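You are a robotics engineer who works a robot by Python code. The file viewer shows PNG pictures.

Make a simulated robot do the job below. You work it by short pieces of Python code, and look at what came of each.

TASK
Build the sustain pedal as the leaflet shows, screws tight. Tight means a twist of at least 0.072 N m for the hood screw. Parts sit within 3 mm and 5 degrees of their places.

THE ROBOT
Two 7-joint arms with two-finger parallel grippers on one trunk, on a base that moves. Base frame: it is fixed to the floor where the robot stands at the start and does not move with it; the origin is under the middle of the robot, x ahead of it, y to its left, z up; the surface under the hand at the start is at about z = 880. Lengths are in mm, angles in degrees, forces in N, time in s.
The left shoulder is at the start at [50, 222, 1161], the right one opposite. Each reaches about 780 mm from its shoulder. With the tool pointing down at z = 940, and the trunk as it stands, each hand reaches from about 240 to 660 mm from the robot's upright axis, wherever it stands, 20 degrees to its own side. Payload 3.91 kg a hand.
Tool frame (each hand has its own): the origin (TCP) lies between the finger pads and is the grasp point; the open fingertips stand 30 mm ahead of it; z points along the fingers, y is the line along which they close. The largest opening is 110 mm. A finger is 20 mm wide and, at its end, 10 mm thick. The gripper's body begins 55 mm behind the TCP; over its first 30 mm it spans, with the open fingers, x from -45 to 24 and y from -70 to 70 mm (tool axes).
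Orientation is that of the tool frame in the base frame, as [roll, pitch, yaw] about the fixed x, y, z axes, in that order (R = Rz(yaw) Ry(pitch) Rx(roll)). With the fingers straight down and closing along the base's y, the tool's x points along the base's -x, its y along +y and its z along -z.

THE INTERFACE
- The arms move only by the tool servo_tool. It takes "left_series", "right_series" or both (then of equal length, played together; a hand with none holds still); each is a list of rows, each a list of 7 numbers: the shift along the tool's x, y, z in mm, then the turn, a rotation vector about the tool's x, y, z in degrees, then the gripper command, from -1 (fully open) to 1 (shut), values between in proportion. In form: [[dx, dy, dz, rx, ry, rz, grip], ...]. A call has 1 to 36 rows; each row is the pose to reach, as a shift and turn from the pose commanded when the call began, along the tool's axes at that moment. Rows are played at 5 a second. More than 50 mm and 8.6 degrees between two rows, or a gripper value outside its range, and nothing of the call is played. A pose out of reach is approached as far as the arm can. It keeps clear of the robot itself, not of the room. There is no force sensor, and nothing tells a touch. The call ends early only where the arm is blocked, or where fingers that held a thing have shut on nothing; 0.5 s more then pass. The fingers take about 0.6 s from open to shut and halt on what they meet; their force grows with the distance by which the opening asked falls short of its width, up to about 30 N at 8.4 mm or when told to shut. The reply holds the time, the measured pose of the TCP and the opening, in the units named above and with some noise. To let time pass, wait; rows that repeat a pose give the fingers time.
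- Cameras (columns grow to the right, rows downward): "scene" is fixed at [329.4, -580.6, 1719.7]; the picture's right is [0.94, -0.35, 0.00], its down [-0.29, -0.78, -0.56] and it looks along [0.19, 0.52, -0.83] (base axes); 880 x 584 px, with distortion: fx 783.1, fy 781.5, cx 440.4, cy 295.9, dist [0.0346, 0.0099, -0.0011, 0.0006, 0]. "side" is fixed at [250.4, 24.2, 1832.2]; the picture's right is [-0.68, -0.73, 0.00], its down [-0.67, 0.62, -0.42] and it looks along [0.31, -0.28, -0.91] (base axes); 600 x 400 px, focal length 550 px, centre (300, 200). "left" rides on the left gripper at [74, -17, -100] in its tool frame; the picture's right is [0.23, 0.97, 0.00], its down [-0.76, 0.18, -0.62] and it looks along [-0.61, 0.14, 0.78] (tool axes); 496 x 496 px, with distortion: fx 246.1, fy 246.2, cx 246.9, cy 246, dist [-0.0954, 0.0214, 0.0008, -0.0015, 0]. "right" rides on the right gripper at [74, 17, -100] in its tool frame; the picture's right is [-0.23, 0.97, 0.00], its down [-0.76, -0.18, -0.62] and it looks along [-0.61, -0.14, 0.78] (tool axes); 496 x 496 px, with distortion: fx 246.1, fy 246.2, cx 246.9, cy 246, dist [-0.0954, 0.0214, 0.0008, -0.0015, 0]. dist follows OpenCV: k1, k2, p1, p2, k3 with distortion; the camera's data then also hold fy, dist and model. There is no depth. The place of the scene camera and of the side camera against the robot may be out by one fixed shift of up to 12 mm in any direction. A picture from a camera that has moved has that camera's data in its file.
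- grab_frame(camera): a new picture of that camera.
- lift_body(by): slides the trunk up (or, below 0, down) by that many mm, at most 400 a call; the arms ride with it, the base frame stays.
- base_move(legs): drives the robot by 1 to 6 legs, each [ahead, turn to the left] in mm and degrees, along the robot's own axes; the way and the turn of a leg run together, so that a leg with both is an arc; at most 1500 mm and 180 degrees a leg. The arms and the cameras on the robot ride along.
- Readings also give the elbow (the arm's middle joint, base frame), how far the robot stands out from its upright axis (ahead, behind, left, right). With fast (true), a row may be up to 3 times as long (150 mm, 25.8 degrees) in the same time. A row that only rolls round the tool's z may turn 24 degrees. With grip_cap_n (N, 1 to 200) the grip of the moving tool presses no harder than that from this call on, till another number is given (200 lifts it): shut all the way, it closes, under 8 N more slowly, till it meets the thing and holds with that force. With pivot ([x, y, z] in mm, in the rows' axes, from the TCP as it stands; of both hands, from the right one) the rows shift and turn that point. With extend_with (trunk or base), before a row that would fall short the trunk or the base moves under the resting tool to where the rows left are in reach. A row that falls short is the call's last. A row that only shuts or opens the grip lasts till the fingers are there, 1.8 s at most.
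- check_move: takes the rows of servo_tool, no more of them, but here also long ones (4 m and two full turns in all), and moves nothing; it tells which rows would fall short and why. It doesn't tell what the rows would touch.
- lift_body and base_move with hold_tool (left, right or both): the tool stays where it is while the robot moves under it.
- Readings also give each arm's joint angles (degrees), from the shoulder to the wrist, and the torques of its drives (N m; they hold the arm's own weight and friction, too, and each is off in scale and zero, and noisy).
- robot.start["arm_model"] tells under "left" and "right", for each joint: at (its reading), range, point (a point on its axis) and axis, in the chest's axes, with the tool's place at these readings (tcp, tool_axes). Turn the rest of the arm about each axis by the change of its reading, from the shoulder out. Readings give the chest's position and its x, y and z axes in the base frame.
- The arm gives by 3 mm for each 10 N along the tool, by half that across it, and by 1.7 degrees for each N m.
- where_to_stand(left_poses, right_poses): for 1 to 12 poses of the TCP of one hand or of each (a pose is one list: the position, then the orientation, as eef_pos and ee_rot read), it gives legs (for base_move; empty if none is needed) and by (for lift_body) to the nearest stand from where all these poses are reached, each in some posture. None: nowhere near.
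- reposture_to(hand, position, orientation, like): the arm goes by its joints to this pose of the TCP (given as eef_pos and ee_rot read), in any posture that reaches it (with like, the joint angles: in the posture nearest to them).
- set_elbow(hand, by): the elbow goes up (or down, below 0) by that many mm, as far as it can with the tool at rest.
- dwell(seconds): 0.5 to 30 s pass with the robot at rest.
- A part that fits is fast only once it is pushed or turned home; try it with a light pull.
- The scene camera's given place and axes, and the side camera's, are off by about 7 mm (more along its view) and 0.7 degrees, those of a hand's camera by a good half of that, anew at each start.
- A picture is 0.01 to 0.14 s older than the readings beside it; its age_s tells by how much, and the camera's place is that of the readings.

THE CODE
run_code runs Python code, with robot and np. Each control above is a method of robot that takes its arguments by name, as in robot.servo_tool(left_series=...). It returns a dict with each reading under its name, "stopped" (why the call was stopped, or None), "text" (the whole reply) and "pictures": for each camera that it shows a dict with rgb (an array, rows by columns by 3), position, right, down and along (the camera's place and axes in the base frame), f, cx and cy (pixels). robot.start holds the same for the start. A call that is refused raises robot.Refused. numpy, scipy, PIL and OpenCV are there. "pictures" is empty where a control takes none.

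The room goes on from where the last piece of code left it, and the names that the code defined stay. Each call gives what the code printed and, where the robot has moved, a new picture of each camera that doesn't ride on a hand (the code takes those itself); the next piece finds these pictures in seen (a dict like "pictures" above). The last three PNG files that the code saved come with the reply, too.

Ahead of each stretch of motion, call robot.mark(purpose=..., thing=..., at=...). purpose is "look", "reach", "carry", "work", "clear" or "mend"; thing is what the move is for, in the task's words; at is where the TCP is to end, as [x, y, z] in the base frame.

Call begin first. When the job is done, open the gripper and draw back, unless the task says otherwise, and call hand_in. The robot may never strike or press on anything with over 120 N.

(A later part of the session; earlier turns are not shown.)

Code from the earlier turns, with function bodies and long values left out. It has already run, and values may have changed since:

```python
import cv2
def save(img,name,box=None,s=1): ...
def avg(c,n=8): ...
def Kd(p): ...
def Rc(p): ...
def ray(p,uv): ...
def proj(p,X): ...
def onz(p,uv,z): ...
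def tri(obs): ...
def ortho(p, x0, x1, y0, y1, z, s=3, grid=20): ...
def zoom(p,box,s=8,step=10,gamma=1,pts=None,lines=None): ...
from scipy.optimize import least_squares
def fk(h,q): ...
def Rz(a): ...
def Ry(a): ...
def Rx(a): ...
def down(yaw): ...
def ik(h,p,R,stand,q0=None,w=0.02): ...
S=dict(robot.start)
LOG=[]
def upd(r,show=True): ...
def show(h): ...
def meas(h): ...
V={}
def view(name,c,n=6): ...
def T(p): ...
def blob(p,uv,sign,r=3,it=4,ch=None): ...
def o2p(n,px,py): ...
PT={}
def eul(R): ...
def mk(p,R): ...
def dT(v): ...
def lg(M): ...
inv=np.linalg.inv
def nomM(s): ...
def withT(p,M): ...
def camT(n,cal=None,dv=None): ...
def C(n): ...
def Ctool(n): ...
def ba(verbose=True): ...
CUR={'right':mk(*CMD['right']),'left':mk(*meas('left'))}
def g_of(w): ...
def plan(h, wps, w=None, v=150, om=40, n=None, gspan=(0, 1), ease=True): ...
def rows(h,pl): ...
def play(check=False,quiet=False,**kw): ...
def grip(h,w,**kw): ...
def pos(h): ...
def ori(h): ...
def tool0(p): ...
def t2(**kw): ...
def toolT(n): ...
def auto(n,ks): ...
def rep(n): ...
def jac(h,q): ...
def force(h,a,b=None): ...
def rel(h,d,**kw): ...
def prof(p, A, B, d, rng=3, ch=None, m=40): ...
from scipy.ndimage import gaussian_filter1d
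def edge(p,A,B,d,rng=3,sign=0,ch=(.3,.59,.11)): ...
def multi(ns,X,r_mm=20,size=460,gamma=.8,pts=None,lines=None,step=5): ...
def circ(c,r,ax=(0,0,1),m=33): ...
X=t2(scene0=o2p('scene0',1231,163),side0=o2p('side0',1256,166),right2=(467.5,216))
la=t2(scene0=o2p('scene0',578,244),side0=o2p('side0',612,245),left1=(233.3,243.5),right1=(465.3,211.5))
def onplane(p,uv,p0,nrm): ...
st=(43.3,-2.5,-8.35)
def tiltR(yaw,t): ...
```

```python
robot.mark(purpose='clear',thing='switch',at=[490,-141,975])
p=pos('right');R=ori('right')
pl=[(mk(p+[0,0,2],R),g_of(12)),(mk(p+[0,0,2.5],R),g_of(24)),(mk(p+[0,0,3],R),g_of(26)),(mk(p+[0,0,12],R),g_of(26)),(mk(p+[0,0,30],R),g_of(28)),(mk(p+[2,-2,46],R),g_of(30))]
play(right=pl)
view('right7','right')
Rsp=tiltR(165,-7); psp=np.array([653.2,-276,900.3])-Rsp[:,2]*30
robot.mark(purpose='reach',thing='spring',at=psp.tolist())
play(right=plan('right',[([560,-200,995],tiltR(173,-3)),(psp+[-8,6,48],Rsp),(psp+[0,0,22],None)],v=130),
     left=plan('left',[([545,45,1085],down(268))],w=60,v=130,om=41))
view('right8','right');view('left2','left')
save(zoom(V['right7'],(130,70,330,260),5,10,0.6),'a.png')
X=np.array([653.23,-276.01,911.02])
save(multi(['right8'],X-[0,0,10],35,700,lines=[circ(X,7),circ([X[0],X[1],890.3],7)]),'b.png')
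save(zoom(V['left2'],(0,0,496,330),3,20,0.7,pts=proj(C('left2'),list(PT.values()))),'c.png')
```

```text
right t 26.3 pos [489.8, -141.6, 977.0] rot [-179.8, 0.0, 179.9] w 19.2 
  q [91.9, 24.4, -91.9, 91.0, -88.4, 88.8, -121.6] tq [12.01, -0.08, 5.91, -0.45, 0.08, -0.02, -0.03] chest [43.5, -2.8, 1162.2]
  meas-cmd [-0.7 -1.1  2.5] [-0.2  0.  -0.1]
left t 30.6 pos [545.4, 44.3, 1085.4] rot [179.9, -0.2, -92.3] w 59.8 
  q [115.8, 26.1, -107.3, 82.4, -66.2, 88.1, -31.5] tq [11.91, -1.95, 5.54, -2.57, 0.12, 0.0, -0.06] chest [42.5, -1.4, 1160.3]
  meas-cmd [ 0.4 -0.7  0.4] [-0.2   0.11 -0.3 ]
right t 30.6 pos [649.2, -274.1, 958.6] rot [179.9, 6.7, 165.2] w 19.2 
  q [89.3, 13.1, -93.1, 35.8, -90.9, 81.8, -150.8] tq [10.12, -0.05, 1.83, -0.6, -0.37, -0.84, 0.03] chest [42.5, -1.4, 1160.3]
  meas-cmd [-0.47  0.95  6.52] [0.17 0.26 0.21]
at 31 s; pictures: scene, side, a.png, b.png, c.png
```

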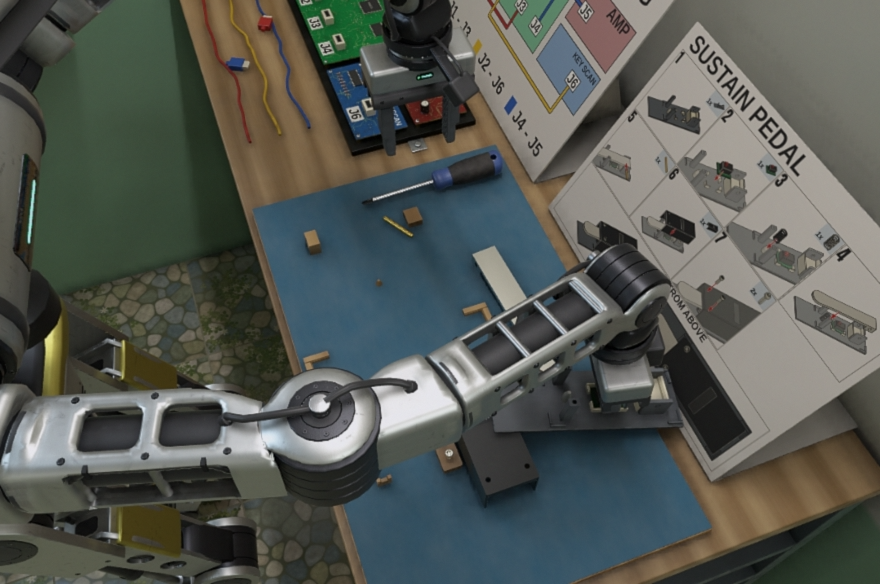

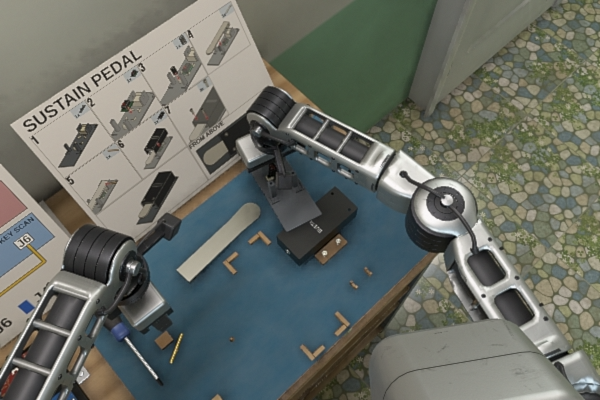

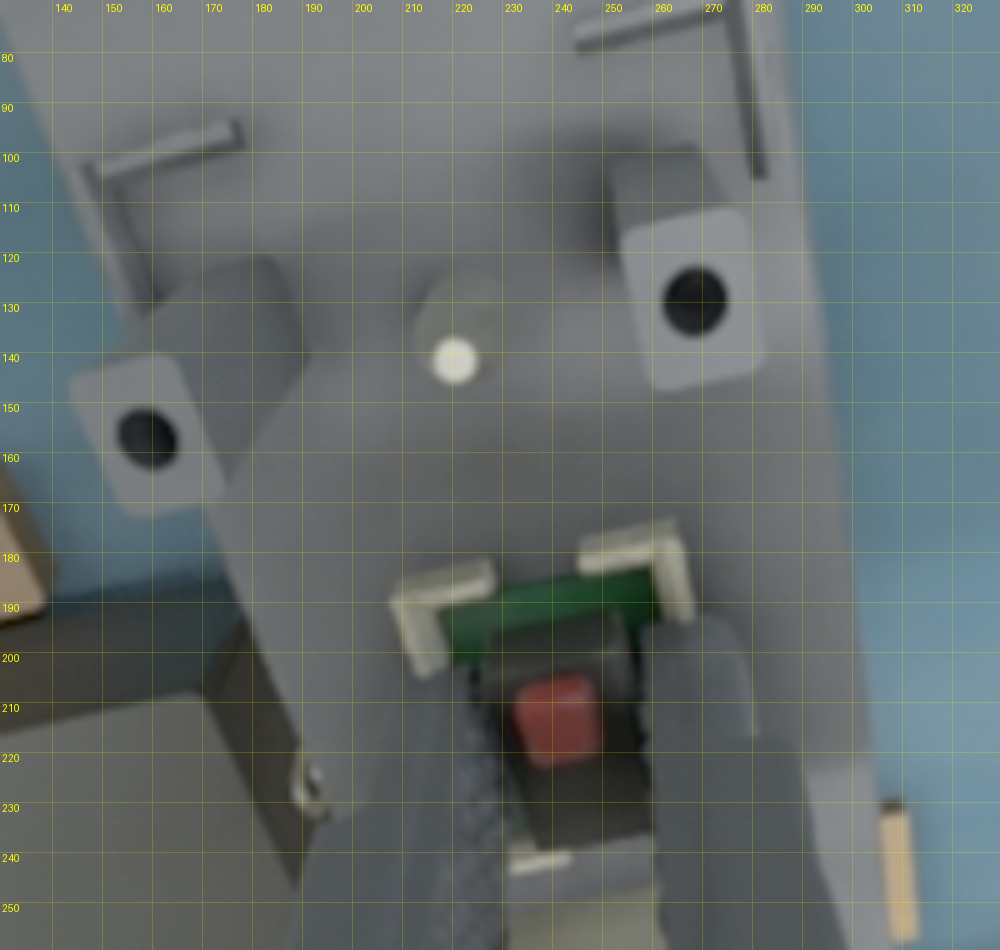

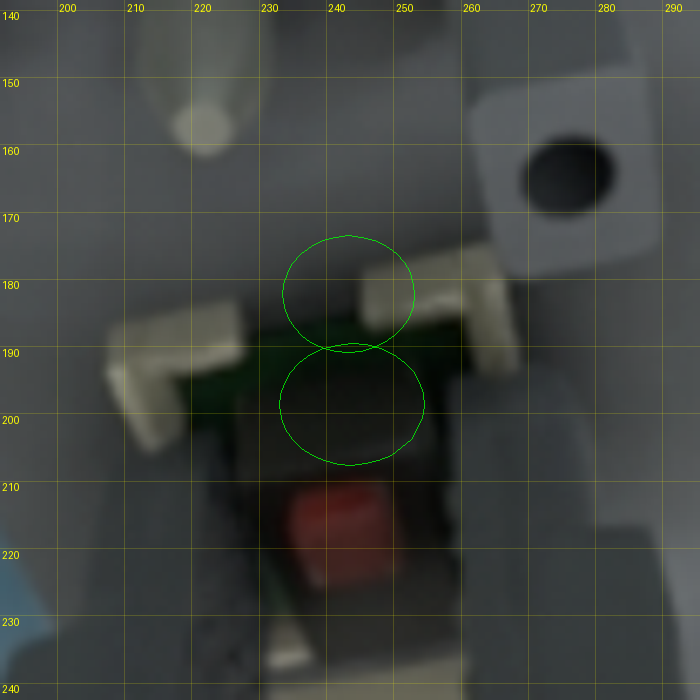

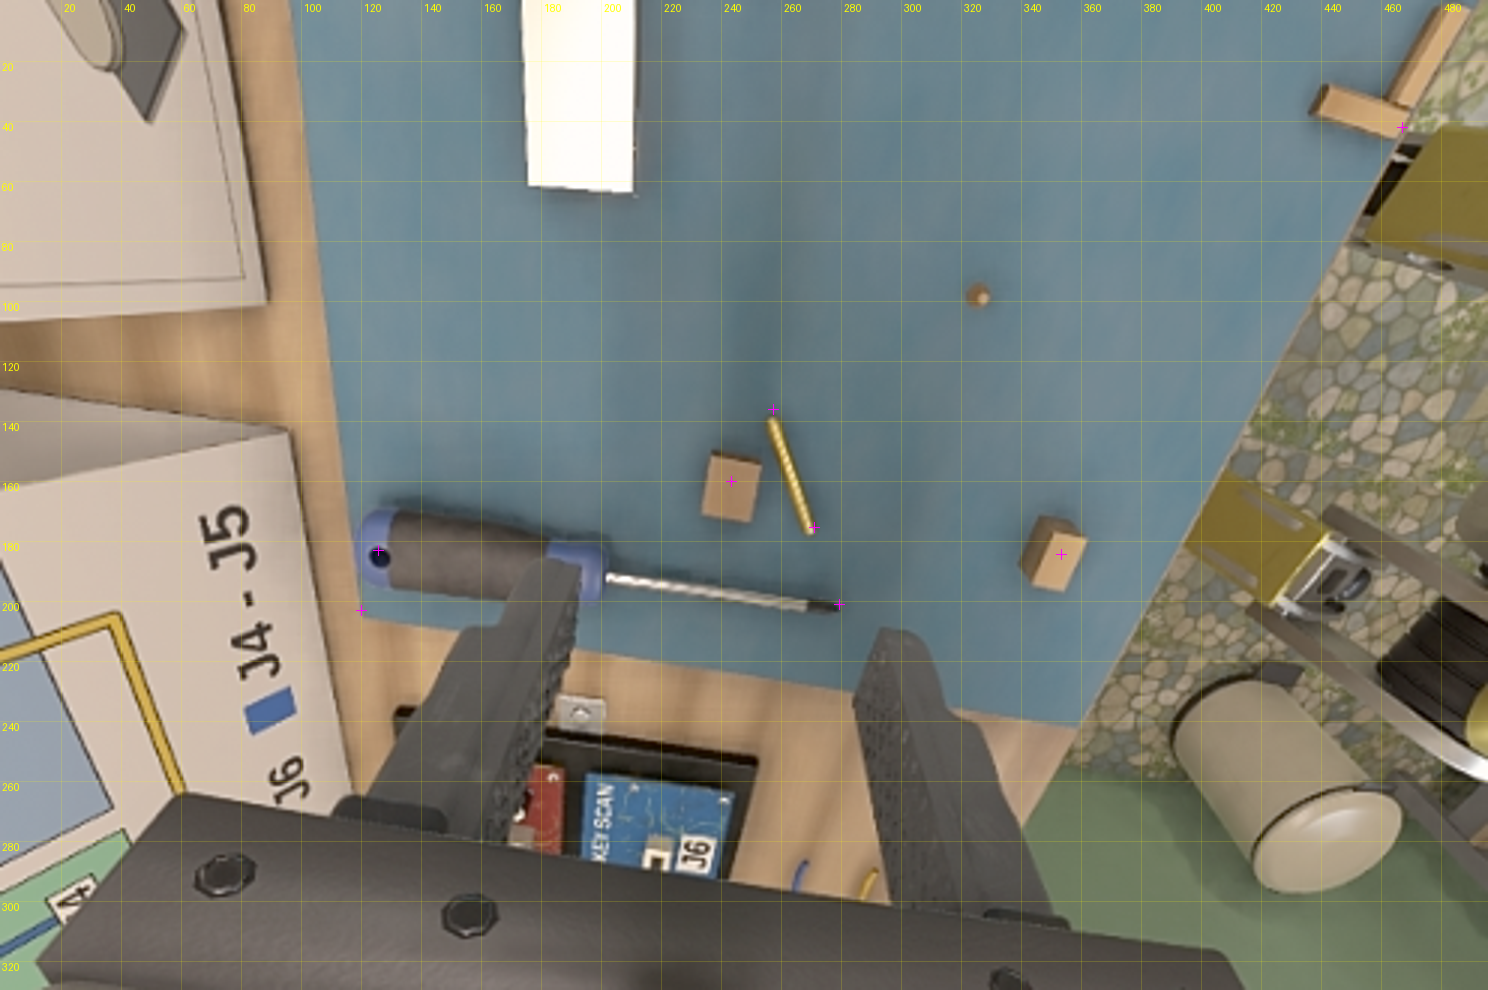

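```python
view('scene8','scene');view('side8','side')
save(zoom(V['right8'],(0,0,496,330),3,20,0.6),'a.png')
save(zoom(V['scene8'],(420,310,730,520),4.5,20,0.6),'b.png')
save(zoom(V['side8'],(200,110,380,280),7,10,0.6),'c.png')
for r in LOG[-2:]: print(r['text'])
```

```text
t: 26.3
left_eef_pos: [384.5, -16.0, 1207.7]
left_ee_rot: [179.9, 0.0, 171.7]
left_width: 110.1
left_joint angles: [116.2, 19.5, -74.2, 97.3, -60.7, 109.2, -93.7]
left_joint torques: [9.47, -0.51, 5.25, -2.87, 0.18, 0.07, -0.02]
left_elbow: [391.0, 253.0, 1292.2]
right_eef_pos: [489.8, -141.6, 977.0]
right_ee_rot: [-179.8, 0.0, 179.9]
right_width: 19.2
right_joint angles: [91.9, 24.4, -91.9, 91.0, -88.4, 88.8, -121.6]
right_joint torques: [12.01, -0.08, 5.91, -0.45, 0.08, -0.02, -0.03]
right_elbow: [323.8, -375.6, 1168.4]
right joints allow a turn about the tool's z of: [290.0, -50.0]
trunk travel left (down, up): [-403.0, 79.0]
robot x, y, heading: [42.4, -1.0, -8.2]
stands out: [509.0, 293.0, 365.0, 386.0]
chest position: [43.5, -2.8, 1162.2]
chest axes: [[0.9893, -0.146, -0.0002], [0.146, 0.9893, 0.0001], [0.0002, -0.0001, 1.0]]
t: 30.6
left_eef_pos: [545.4, 44.3, 1085.4]
left_ee_rot: [179.9, -0.2, -92.3]
left_width: 59.8
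left_joint angles: [115.8, 26.1, -107.3, 82.4, -66.2, 88.1, -31.5]
left_joint torques: [11.91, -1.95, 5.54, -2.57, 0.12, 0.0, -0.06]
left_elbow: [388.7, 286.0, 1278.2]
right_eef_pos: [649.2, -274.1, 958.6]
right_ee_rot: [179.9, 6.7, 165.2]
right_width: 19.2
right_joint angles: [89.3, 13.1, -93.1, 35.8, -90.9, 81.8, -150.8]
right_joint torques: [10.12, -0.05, 1.83, -0.6, -0.37, -0.84, 0.03]
right_elbow: [346.3, -321.3, 1155.4]
left joints allow a turn about the tool's z of: [140.0, -220.0]
right joints allow a turn about the tool's z of: [320.0, -20.0]
trunk travel left (down, up): [-403.0, 79.0]
robot x, y, heading: [42.4, -1.0, -8.2]
stands out: [678.0, 293.0, 406.0, 330.0]
chest position: [42.5, -1.4, 1160.3]
chest axes: [[0.9893, -0.146, 0.0017], [0.146, 0.9893, -0.0002], [-0.0016, 0.0005, 1.0]]
at 35 s; pictures: a.png, b.png, c.png
```

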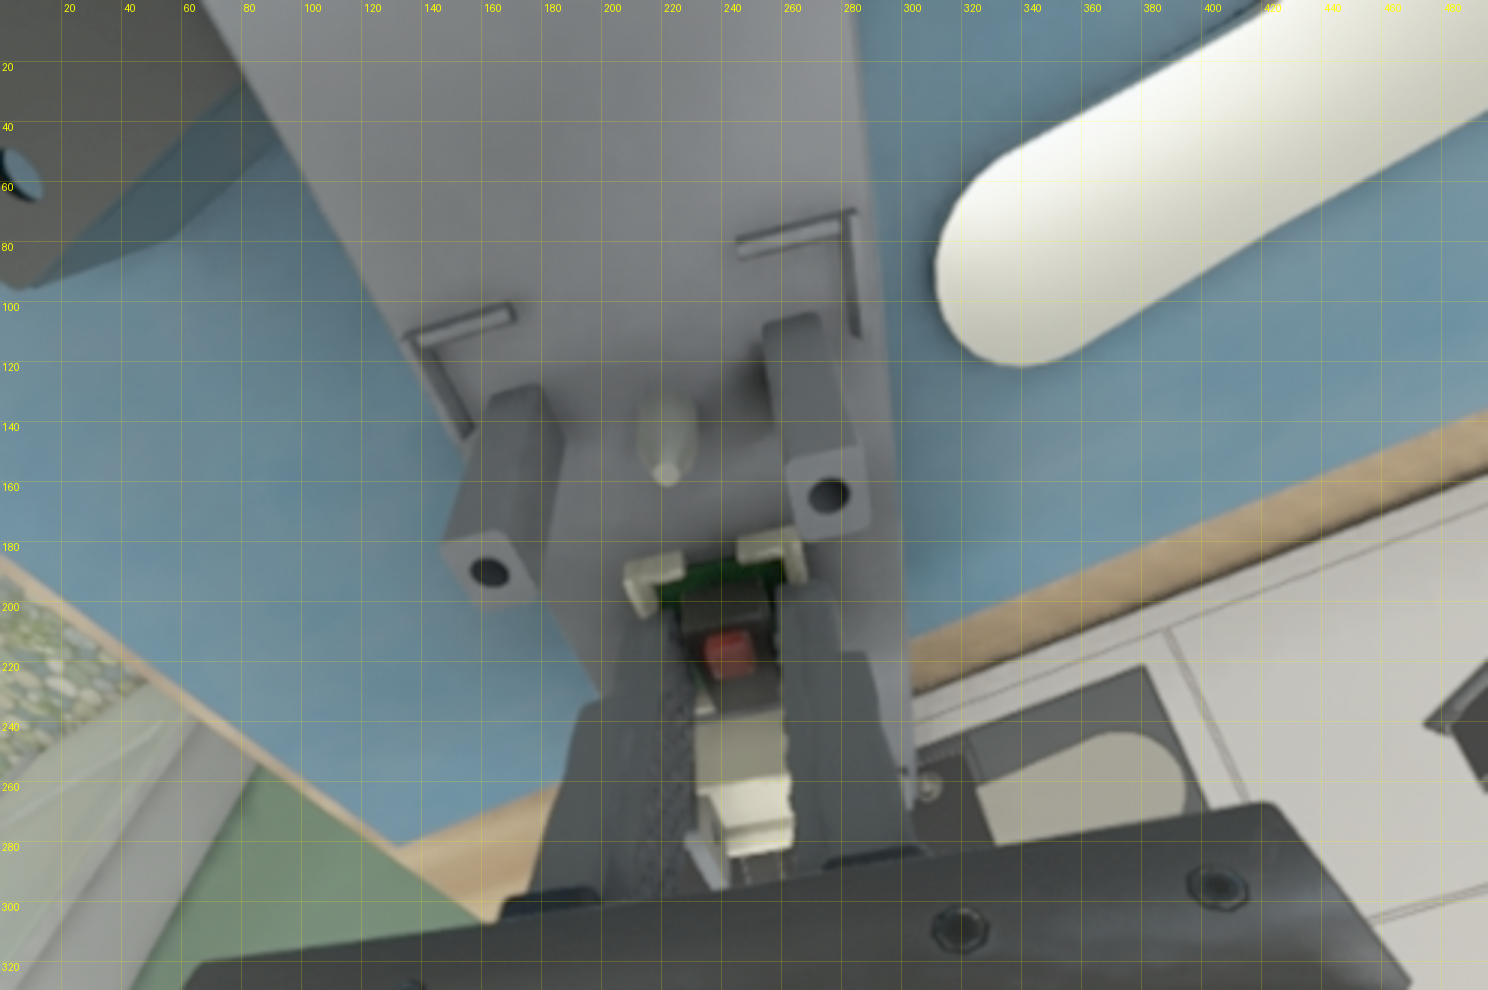

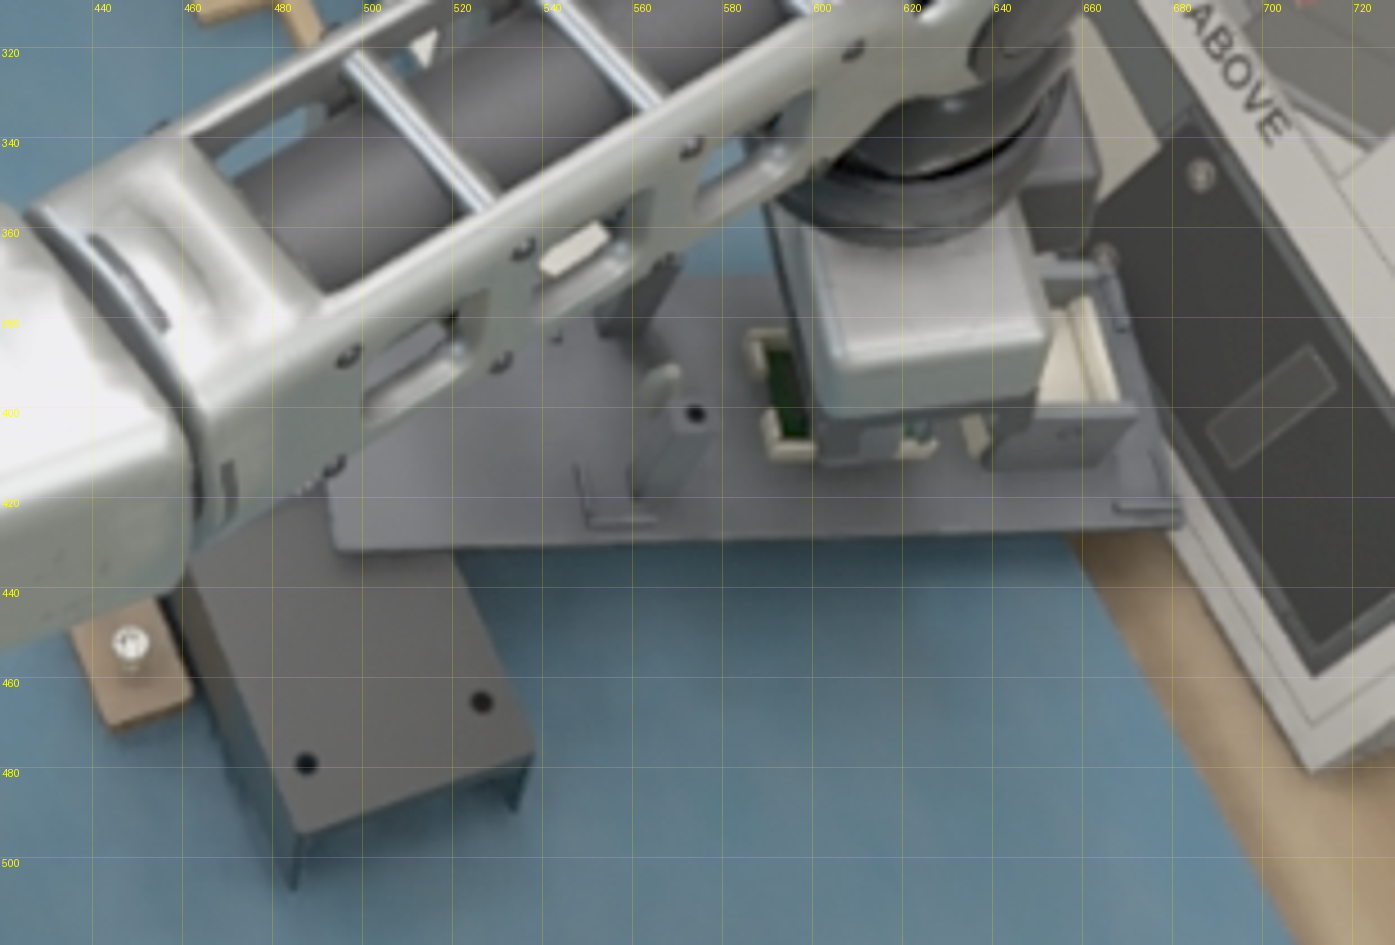

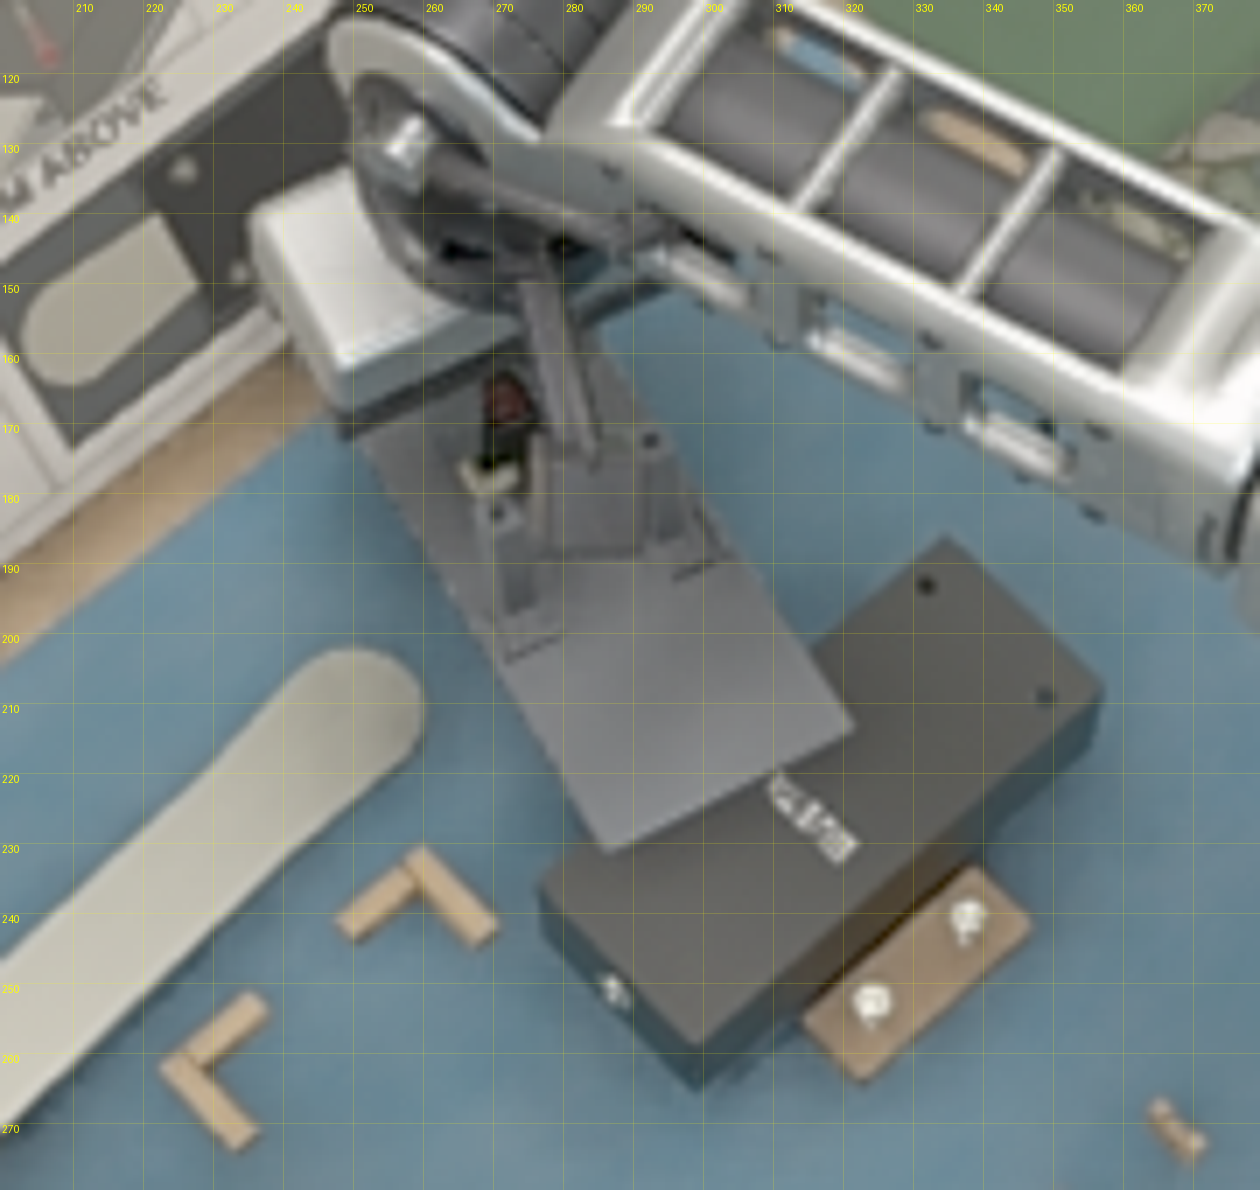

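```python
BP={k:PT[k].copy() for k in['pL','pR','peg']}
for k,uv in dict(g1=(277.5,65),g2=(146,102),g3=(242,74.5),g4=(175.5,93.5)).items(): BP[k]=onz(C('right6'),uv,897)
BP['l1']=onz(C('right6'),(264.5,173),894.5);BP['l2']=onz(C('right6'),(208.5,185.5),894.5)
BP['red']=onz(C('right6'),(241,214.5),911.3)
BP['cFR']=np.array([357,-175,894.3]);BP['cFL']=np.array([357,-104.7,894.3]);BP['cBR']=np.array([572.5,-175,894.3])
def fitpose(obs,M=np.eye(4),prior=None,P3=None):
    P3=BP if P3 is None else P3
    c=np.mean([P3[k] for p,k,uv,s in obs],0); Tc=mk(c,np.eye(3))
    def mm(x): return M@Tc@dT(x)@inv(Tc)
    def f(x):
        A=mm(x); o=[(proj(p,(A@np.r_[P3[k],1])[:3])-uv)/s for p,k,uv,s in obs]
        if prior is not None: o.append(x/np.array(prior))
        return np.concatenate(o)
    s=least_squares(f,np.zeros(6),loss='soft_l1',f_scale=2); print('res',s.fun.round(1)); return mm(s.x)
n='right8';p=C(n)
obs=[(p,'pL',blob(p,(276,165),-1,9),.3),(p,'pR',blob(p,(163,190),-1,9),.3),(p,'peg',(221.5,157.5),.4),(p,'g1',(284.5,69),1),(p,'g2',(133,112),1),(p,'l1',(264.5,174.5),1),(p,'l2',(207.5,187.5),1),(p,'red',(243,219),1)]
M=fitpose(obs,toolT('right8')@inv(toolT('right6')))
H8=inv(toolT('right8'))@M; H6=inv(toolT('right6'))
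print('world rot',eul(M[:3,:3]),'in hand change',lg(H8@inv(H6)))
for k in['cFR','cFL','cBR']: print(k,(M@np.r_[BP[k],1])[:3],proj(C('scene8'),(M@np.r_[BP[k],1])[:3]))
print('BL',(M@[572.5,-104.7,890.3,1])[:3],'under spring',(inv(M)@[653.2,-276,911,1])[:3])
for x in(9.5,-9.5):
    for y in(-9.6,9.6): print('tip in base',(inv(H8)@[x,y,30,1])[:3],(inv(H6)@[x,y,30,1])[:3])
t2(scene8=(711,481),side8=(290.5,121.5))
for n in['scene0','scene8']: print(blob(V[n],(487.5,479.3),-1,3.5),blob(V[n],(526.5,465.5),-1,3.5))
```

```text
res [ 0.2 -0.4 -0.5  0.7  0.4 -0.1 -1.2  0.7  2.1 -1.4  0.3 -0.2 -0.3 -0.4 -0.5 -0.2]
world rot [-0.5237780675116895, 7.857924477579679, -15.088987057604037] in hand change [-7.51  0.25  2.18  0.53 14.64  0.31]
cFR [ 517.38 -276.11  937.77] [494.57 430.39]
cFL [ 535.59 -208.22  937.14] [486.29 372.5 ]
cBR [ 723.49 -331.69  908.31] [683.84 426.29]
BL [ 741.17 -263.68  903.71] under spring [ 490.54 -139.45  886.03]
tip in base [ 478.98 -148.88  898.6 ] [ 478.84 -148.84  899.9 ]
tip in base [ 478.91 -129.68  898.78] [ 478.89 -129.64  899.92]
tip in base [ 497.36 -148.86  903.42] [ 497.84 -148.89  899.91]
tip in base [ 497.29 -129.66  903.6 ] [ 497.89 -129.69  899.94]
[ 727.72 -391.2   882.11] [-2.3  1.2 -0.8 -1. ]
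[487.26 479.2 ] [526.34 465.57]
[487.65 479.37] [526.62 465.6 ]
at 35 s; pictures: none, as the robot has not moved
```

```python
robot.mark(purpose='mend',thing='pedal base',at=[488.4,-139.5,930])
p=pos('right')
play(right=plan('right',[(p+[-3,1,10],None),(p+[-10,4,34],tiltR(165,-6))],v=22))
n='right9';view(n,'right',4)
save(zoom(V[n],(0,0,496,330),3,20,0.6),'a.png')
```

```text
right t 37.0 pos [639.5, -271.0, 983.8] rot [-180.0, 6.2, 165.0] w 19.2 
  q [92.1, 15.9, -92.7, 42.1, -90.4, 85.0, -147.1] tq [15.29, 0.45, 3.63, -0.36, -0.07, -0.1, 0.0] chest [43.3, -2.4, 1161.7]
  meas-cmd [-0.17  0.05 -2.28] [-0.05 -0.19  0.  ]
at 37 s; pictures: scene, side, a.png
```

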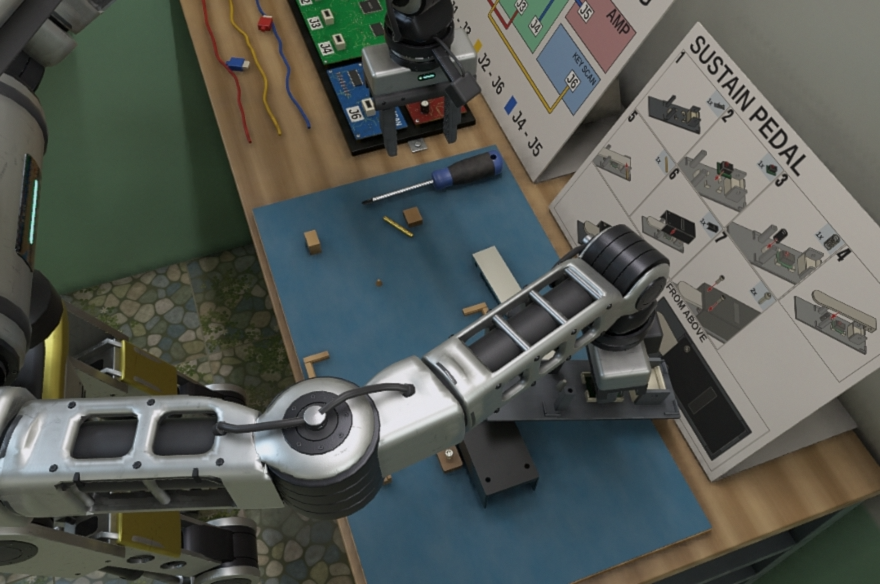

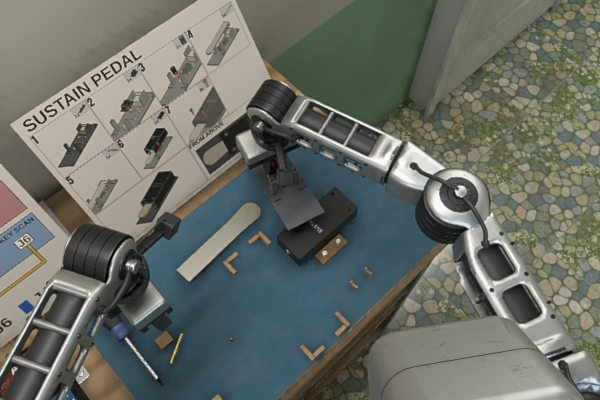

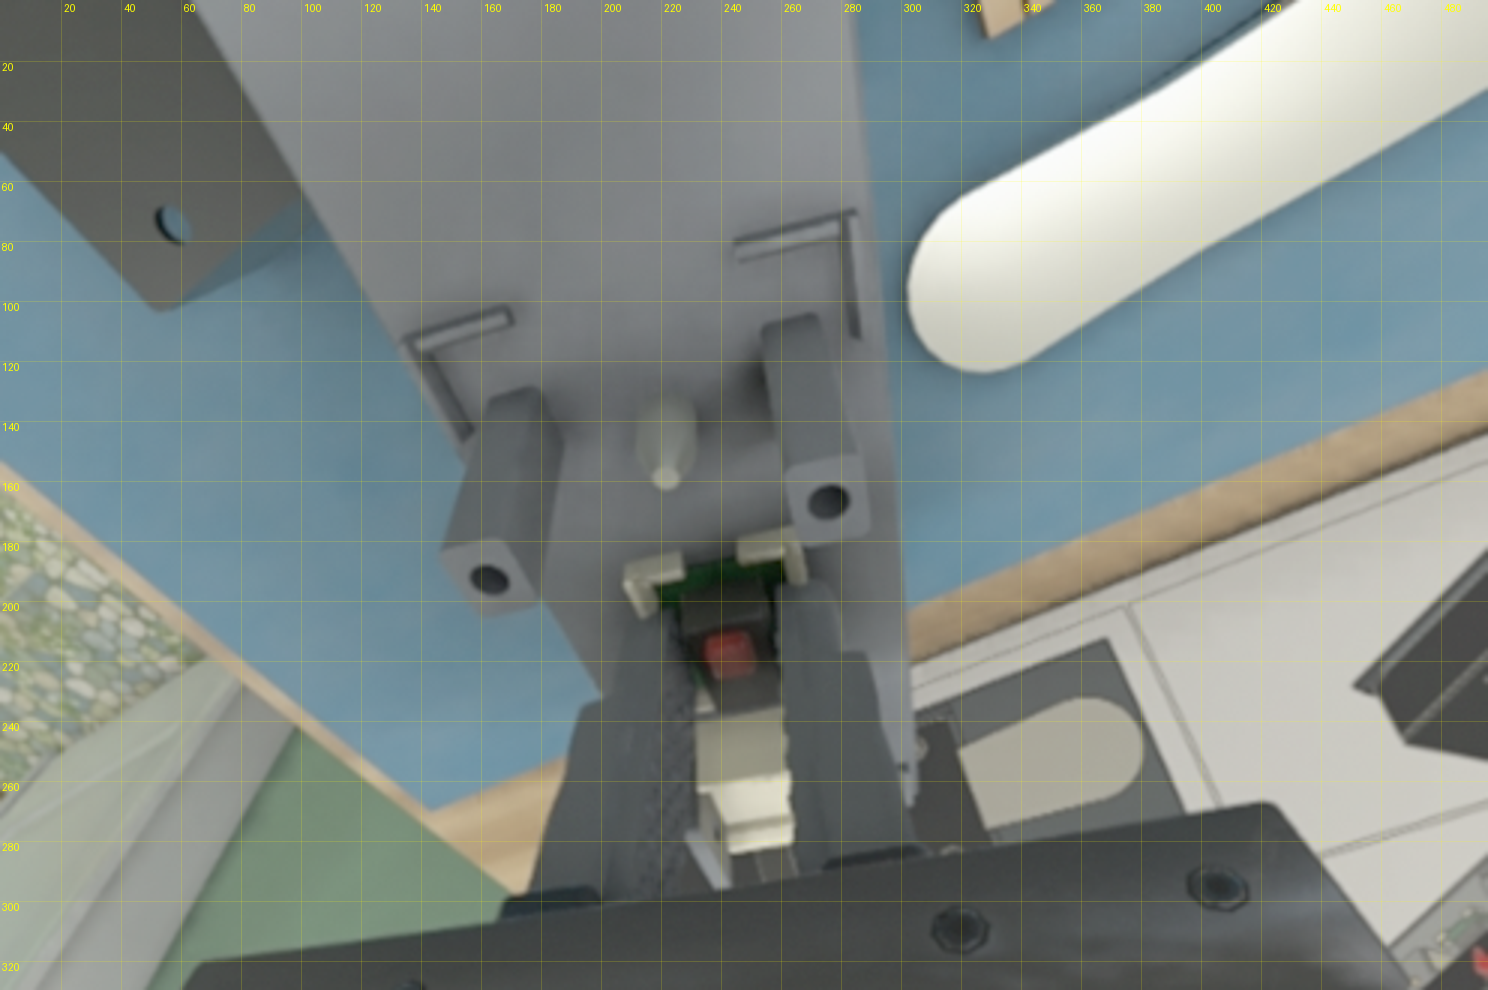

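```python
def basefit(n,Hprev,extra=[]):
    p=C(n); M=toolT(n)@Hprev; obs=[]
    for k in['pL','pR']:
        u=proj(p,(M@np.r_[BP[k],1])[:3]); obs.append((p,k,blob(p,u,-1,9,8),.3))
    obs+=[(p,k,uv,s) for k,uv,s in extra]
    M=fitpose(obs,M,prior=[1,1,1,.5,3,.5]); return M,inv(toolT(n))@M
M,H9=basefit('right9',H8,[('peg',(221.4,158.8),.4),('g1',(284.5,69.3),1),('g2',(132.3,113),1),('l1',(264.5,174.7),1),('l2',(207.4,187.7),1)])
print(lg(H9@inv(H6)))
Tt=mk([0,0,0],np.eye(3))@inv(H9); print(Tt[:3,3],eul(Tt[:3,:3]))
pt,Rt=Tt[:3,3],Tt[:3,:3]
pl=plan('right',[([600,-235,1000],tiltR(169,0)),([530,-160,1000],tiltR(177,11)),(pt+[3,3,60],Rt),(pt+[0,1,18],None)],v=70,om=12)
H=inv(CUR['right'])@toolT('right9')@H9
for Mx,g in pl[::3]:
    A=Mx@H; print([ (A@[x,y,890.3,1])[:3].round() for x,y in[(357,-175),(480,-175),(572,-175)]])
play(right=pl)
n='right10';view(n,'right',4);view('scene10','scene',4);view('side10','side',4)
save(zoom(V[n],(0,0,496,330),3,20,0.6,pts=proj(C(n),[PT[k] for k in['j1','j2','j3','j4','s1','s2']])),'a.png')
```

```text
res [ 0.3 -0.2 -0.4  0.6  0.1 -0.3 -1.4  1.1  2.  -1.2  0.1 -0.3 -0.3 -0.4  0.2 -0.2  0.5  0.1  0.3  0.3]
[-7.95  0.16  2.47  0.47 15.46  0.18]
[ 480.02 -139.47  930.16] [179.479523925195, 15.514784965986388, 179.94841216920358]
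[array([ 504., -271.,  968.]), array([ 622., -302.,  947.]), array([ 709., -325.,  931.])]
[array([ 477., -252.,  988.]), array([ 593., -278.,  959.]), array([ 681., -296.,  937.])]
[array([ 447., -229., 1000.]), array([ 562., -247.,  961.]), array([ 648., -261.,  932.])]
[array([ 418., -201., 1010.]), array([ 531., -213.,  962.]), array([ 615., -221.,  927.])]
[array([ 397., -187., 1015.]), array([ 508., -193.,  963.]), array([ 591., -197.,  923.])]
[array([ 380., -180.,  998.]), array([ 497., -184.,  960.]), array([ 584., -187.,  931.])]
[array([ 368., -174.,  981.]), array([ 488., -177.,  956.]), array([ 579., -179.,  939.])]
[array([ 361., -172.,  961.]), array([ 484., -173.,  952.]), array([ 576., -174.,  945.])]
[array([ 359., -172.,  939.]), array([ 482., -172.,  939.]), array([ 574., -172.,  939.])]
[array([ 358., -174.,  907.]), array([ 481., -174.,  907.]), array([ 573., -174.,  907.])]
right t 45.2 pos [479.7, -138.5, 946.5] rot [179.5, 15.4, 179.8] w 19.2 
  q [90.7, 30.1, -96.6, 107.2, -105.8, 78.1, -108.9] tq [11.01, -0.13, 6.1, -0.44, -0.46, -0.17, 0.01] chest [44.1, -3.3, 1159.9]
  meas-cmd [-0.32 -0.03 -1.66] [-0.02  0.11 -0.15]
at 46 s; pictures: scene, side, a.png
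```

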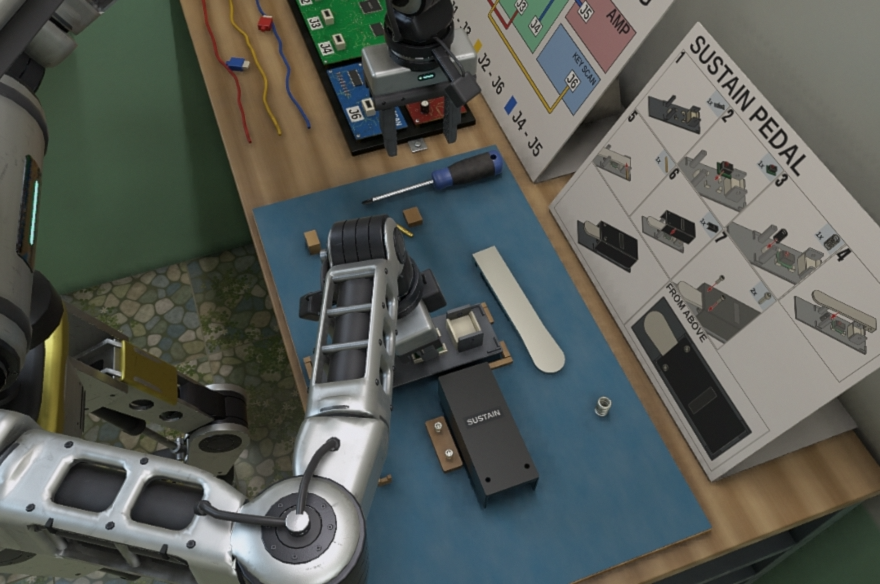

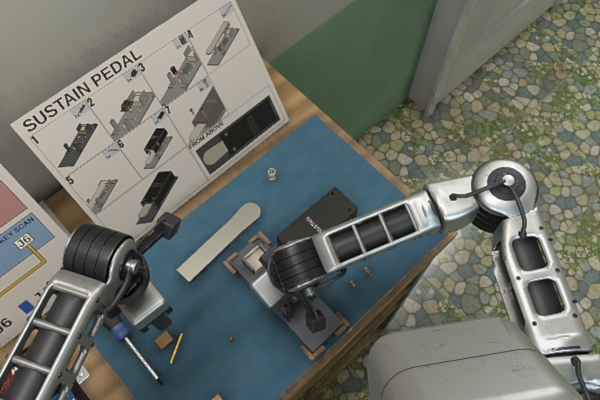

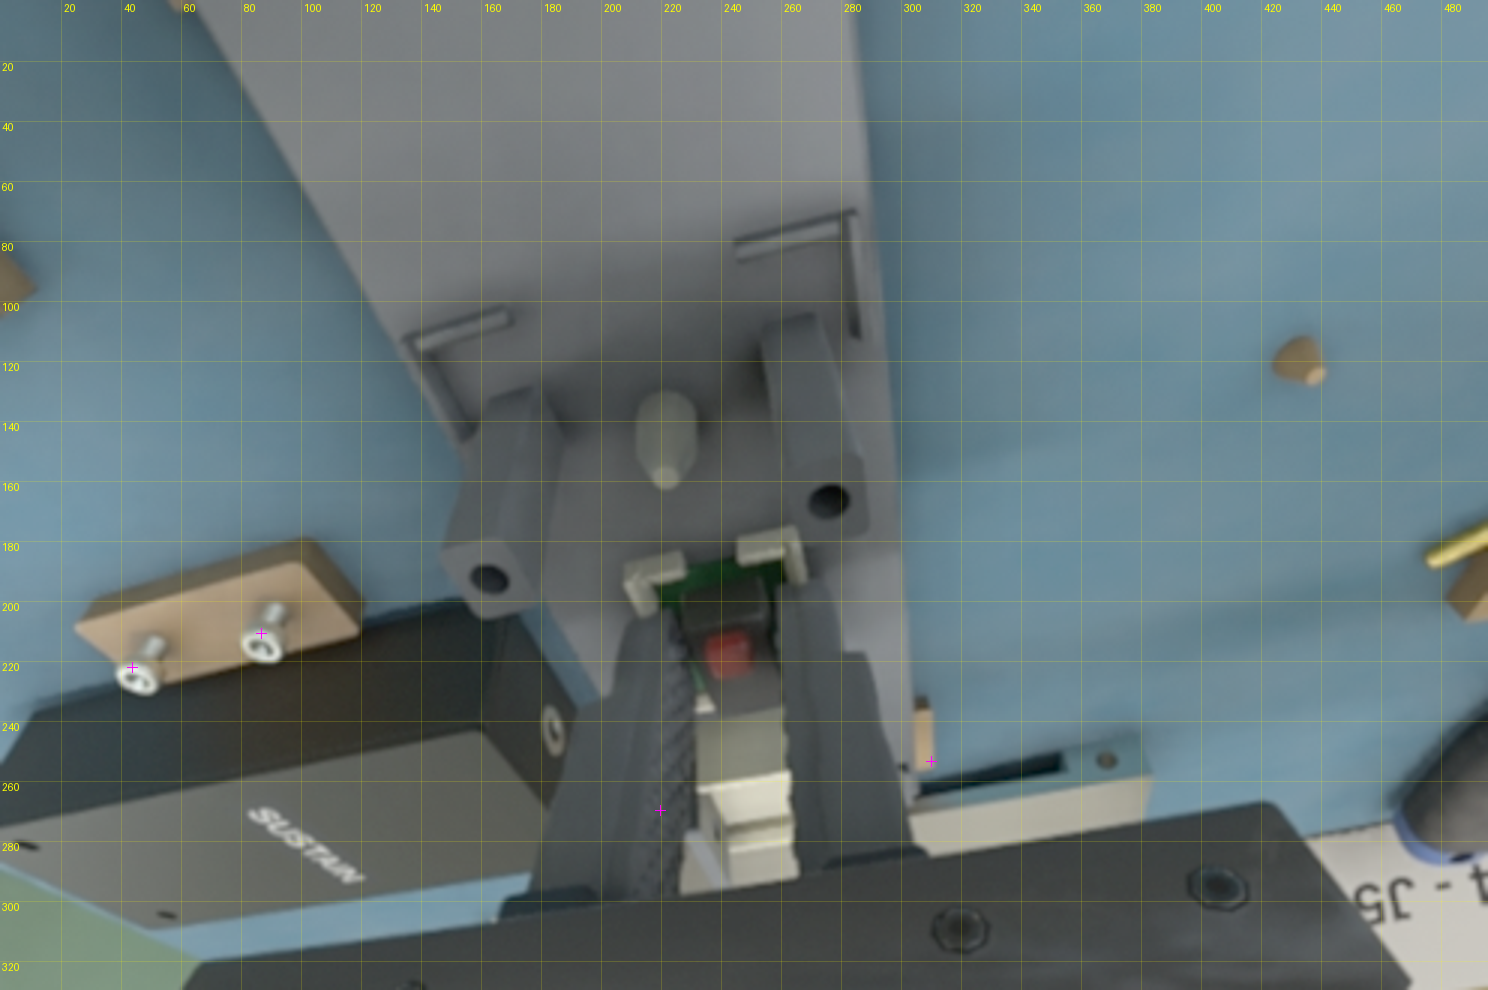

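```python
def edges_plate(n,z):
    p=C(n);o={}
    o['back']=572.5+edge(p,[572.5,-130,z],[572.5,-150,z],[1,0,0],5,-1,(1,0,0))[0]
    o['front']=357+edge(p,[357,-130,z],[357,-148,z],[1,0,0],5,1,(1,0,0))[0]
    for x in(395,520):
        o['L%d'%x]=-104.5+edge(p,[x-8,-104.5,z],[x+8,-104.5,z],[0,1,0],4,-1,(1,0,0))[0]
        o['R%d'%x]=-175+edge(p,[x-8,-175,z],[x+8,-175,z],[0,1,0],4,1,(1,0,0))[0]
    print(n,z,{k:round(v,1) for k,v in o.items()})
edges_plate('scene0',894.3);edges_plate('side0',894.3)
for z in(909,911): edges_plate('scene10',z);edges_plate('side10',z)
save(np.hstack([ortho(C(n),335,595,-200,-80,z,3.2,10) for n,z in[('side0',894.3),('side10',910.3),('scene0',894.3),('scene10',910.3)]]),'a.png')
rep('right10')
```

```text
scene0 894.3 {'back': 572.6, 'front': 359.3, 'L395': -107.0, 'R395': -176.2, 'L520': -104.5, 'R520': -173.5}
side0 894.3 {'back': 572.6, 'front': 357.8, 'L395': -104.2, 'R395': -174.8, 'L520': -104.3, 'R520': -174.9}
scene10 909 {'back': 572.0, 'front': 360.8, 'L395': -101.0, 'R395': -171.0, 'L520': -102.5, 'R520': -174.8}
side10 909 {'back': 572.2, 'front': 356.3, 'L395': -103.3, 'R395': -174.7, 'L520': -102.9, 'R520': -171.4}
scene10 911 {'back': 571.4, 'front': 360.8, 'L395': -101.3, 'R395': -171.0, 'L520': -103.7, 'R520': -175.8}
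side10 911 {'back': 571.5, 'front': 356.1, 'L395': -103.0, 'R395': -174.3, 'L520': -102.7, 'R520': -171.2}
right10 BA [ 480.09 -138.41  947.  ] [179.48  15.46 179.86] -meas [0.39 0.09 0.5 ] -cam [-0.93 -0.3   1.32] -cmd [ 0.07  0.06 -1.16]
at 46 s; pictures: a.png
```

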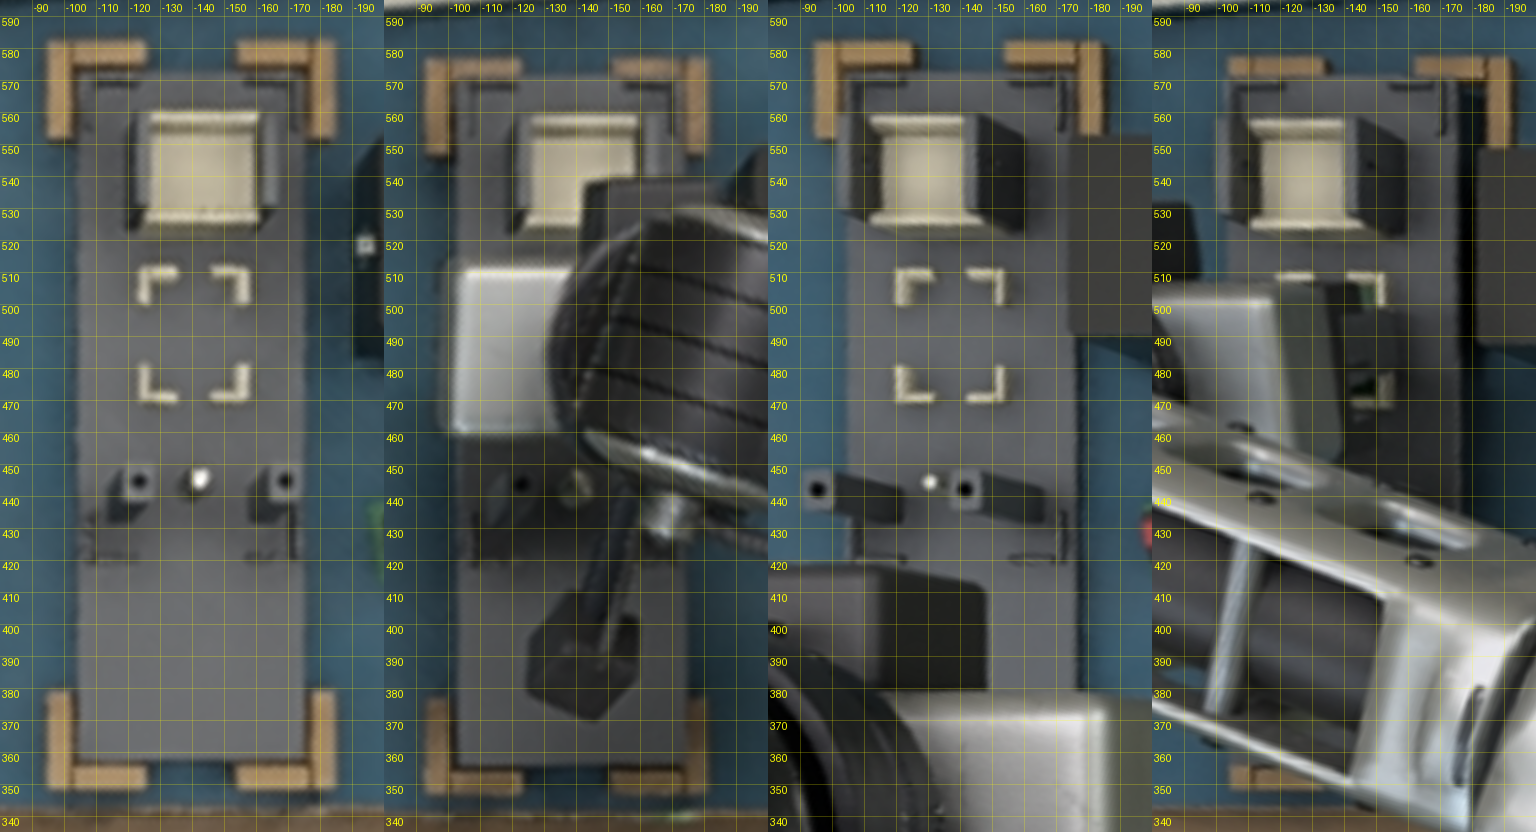

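```python
s0=dict(S);p=pos('right')
play(right=plan('right',[(p+[1.0,-1.2,-6],None),(p+[1.0,-1.2,-17.5],None)],v=14))
print(force('right',s0))
n='right11';view(n,'right',4);view('scene11','scene',4);view('side11','side',4)
edges_plate('scene11',894.3);edges_plate('side11',894.3)
save(np.hstack([ortho(C(n),335,595,-200,-80,z,3.2,10) for n,z in[('side0',894.3),('side11',894.3),('scene0',894.3),('scene11',894.3)]]),'a.png')
```

```text
right t 50.1 pos [481.6, -140.0, 930.9] rot [179.6, 15.4, 179.8] w 19.2 
  q [89.1, 29.8, -97.7, 106.4, -107.7, 76.7, -108.9] tq [9.55, -0.19, 4.74, -0.53, -0.43, -0.19, 0.02] chest [43.8, -3.1, 1160.0]
  meas-cmd [ 0.58 -0.33  0.24] [-0.12  0.12 -0.18]
[ 0.93  0.25 -4.4 ]
scene11 894.3 {'back': 572.8, 'front': 352.4, 'L395': -101.1, 'R395': -179.0, 'L520': -104.6, 'R520': -173.8}
side11 894.3 {'back': 572.8, 'front': 358.1, 'L395': -104.9, 'R395': -175.5, 'L520': -104.4, 'R520': -171.0}
at 51 s; pictures: scene, side, a.png
```

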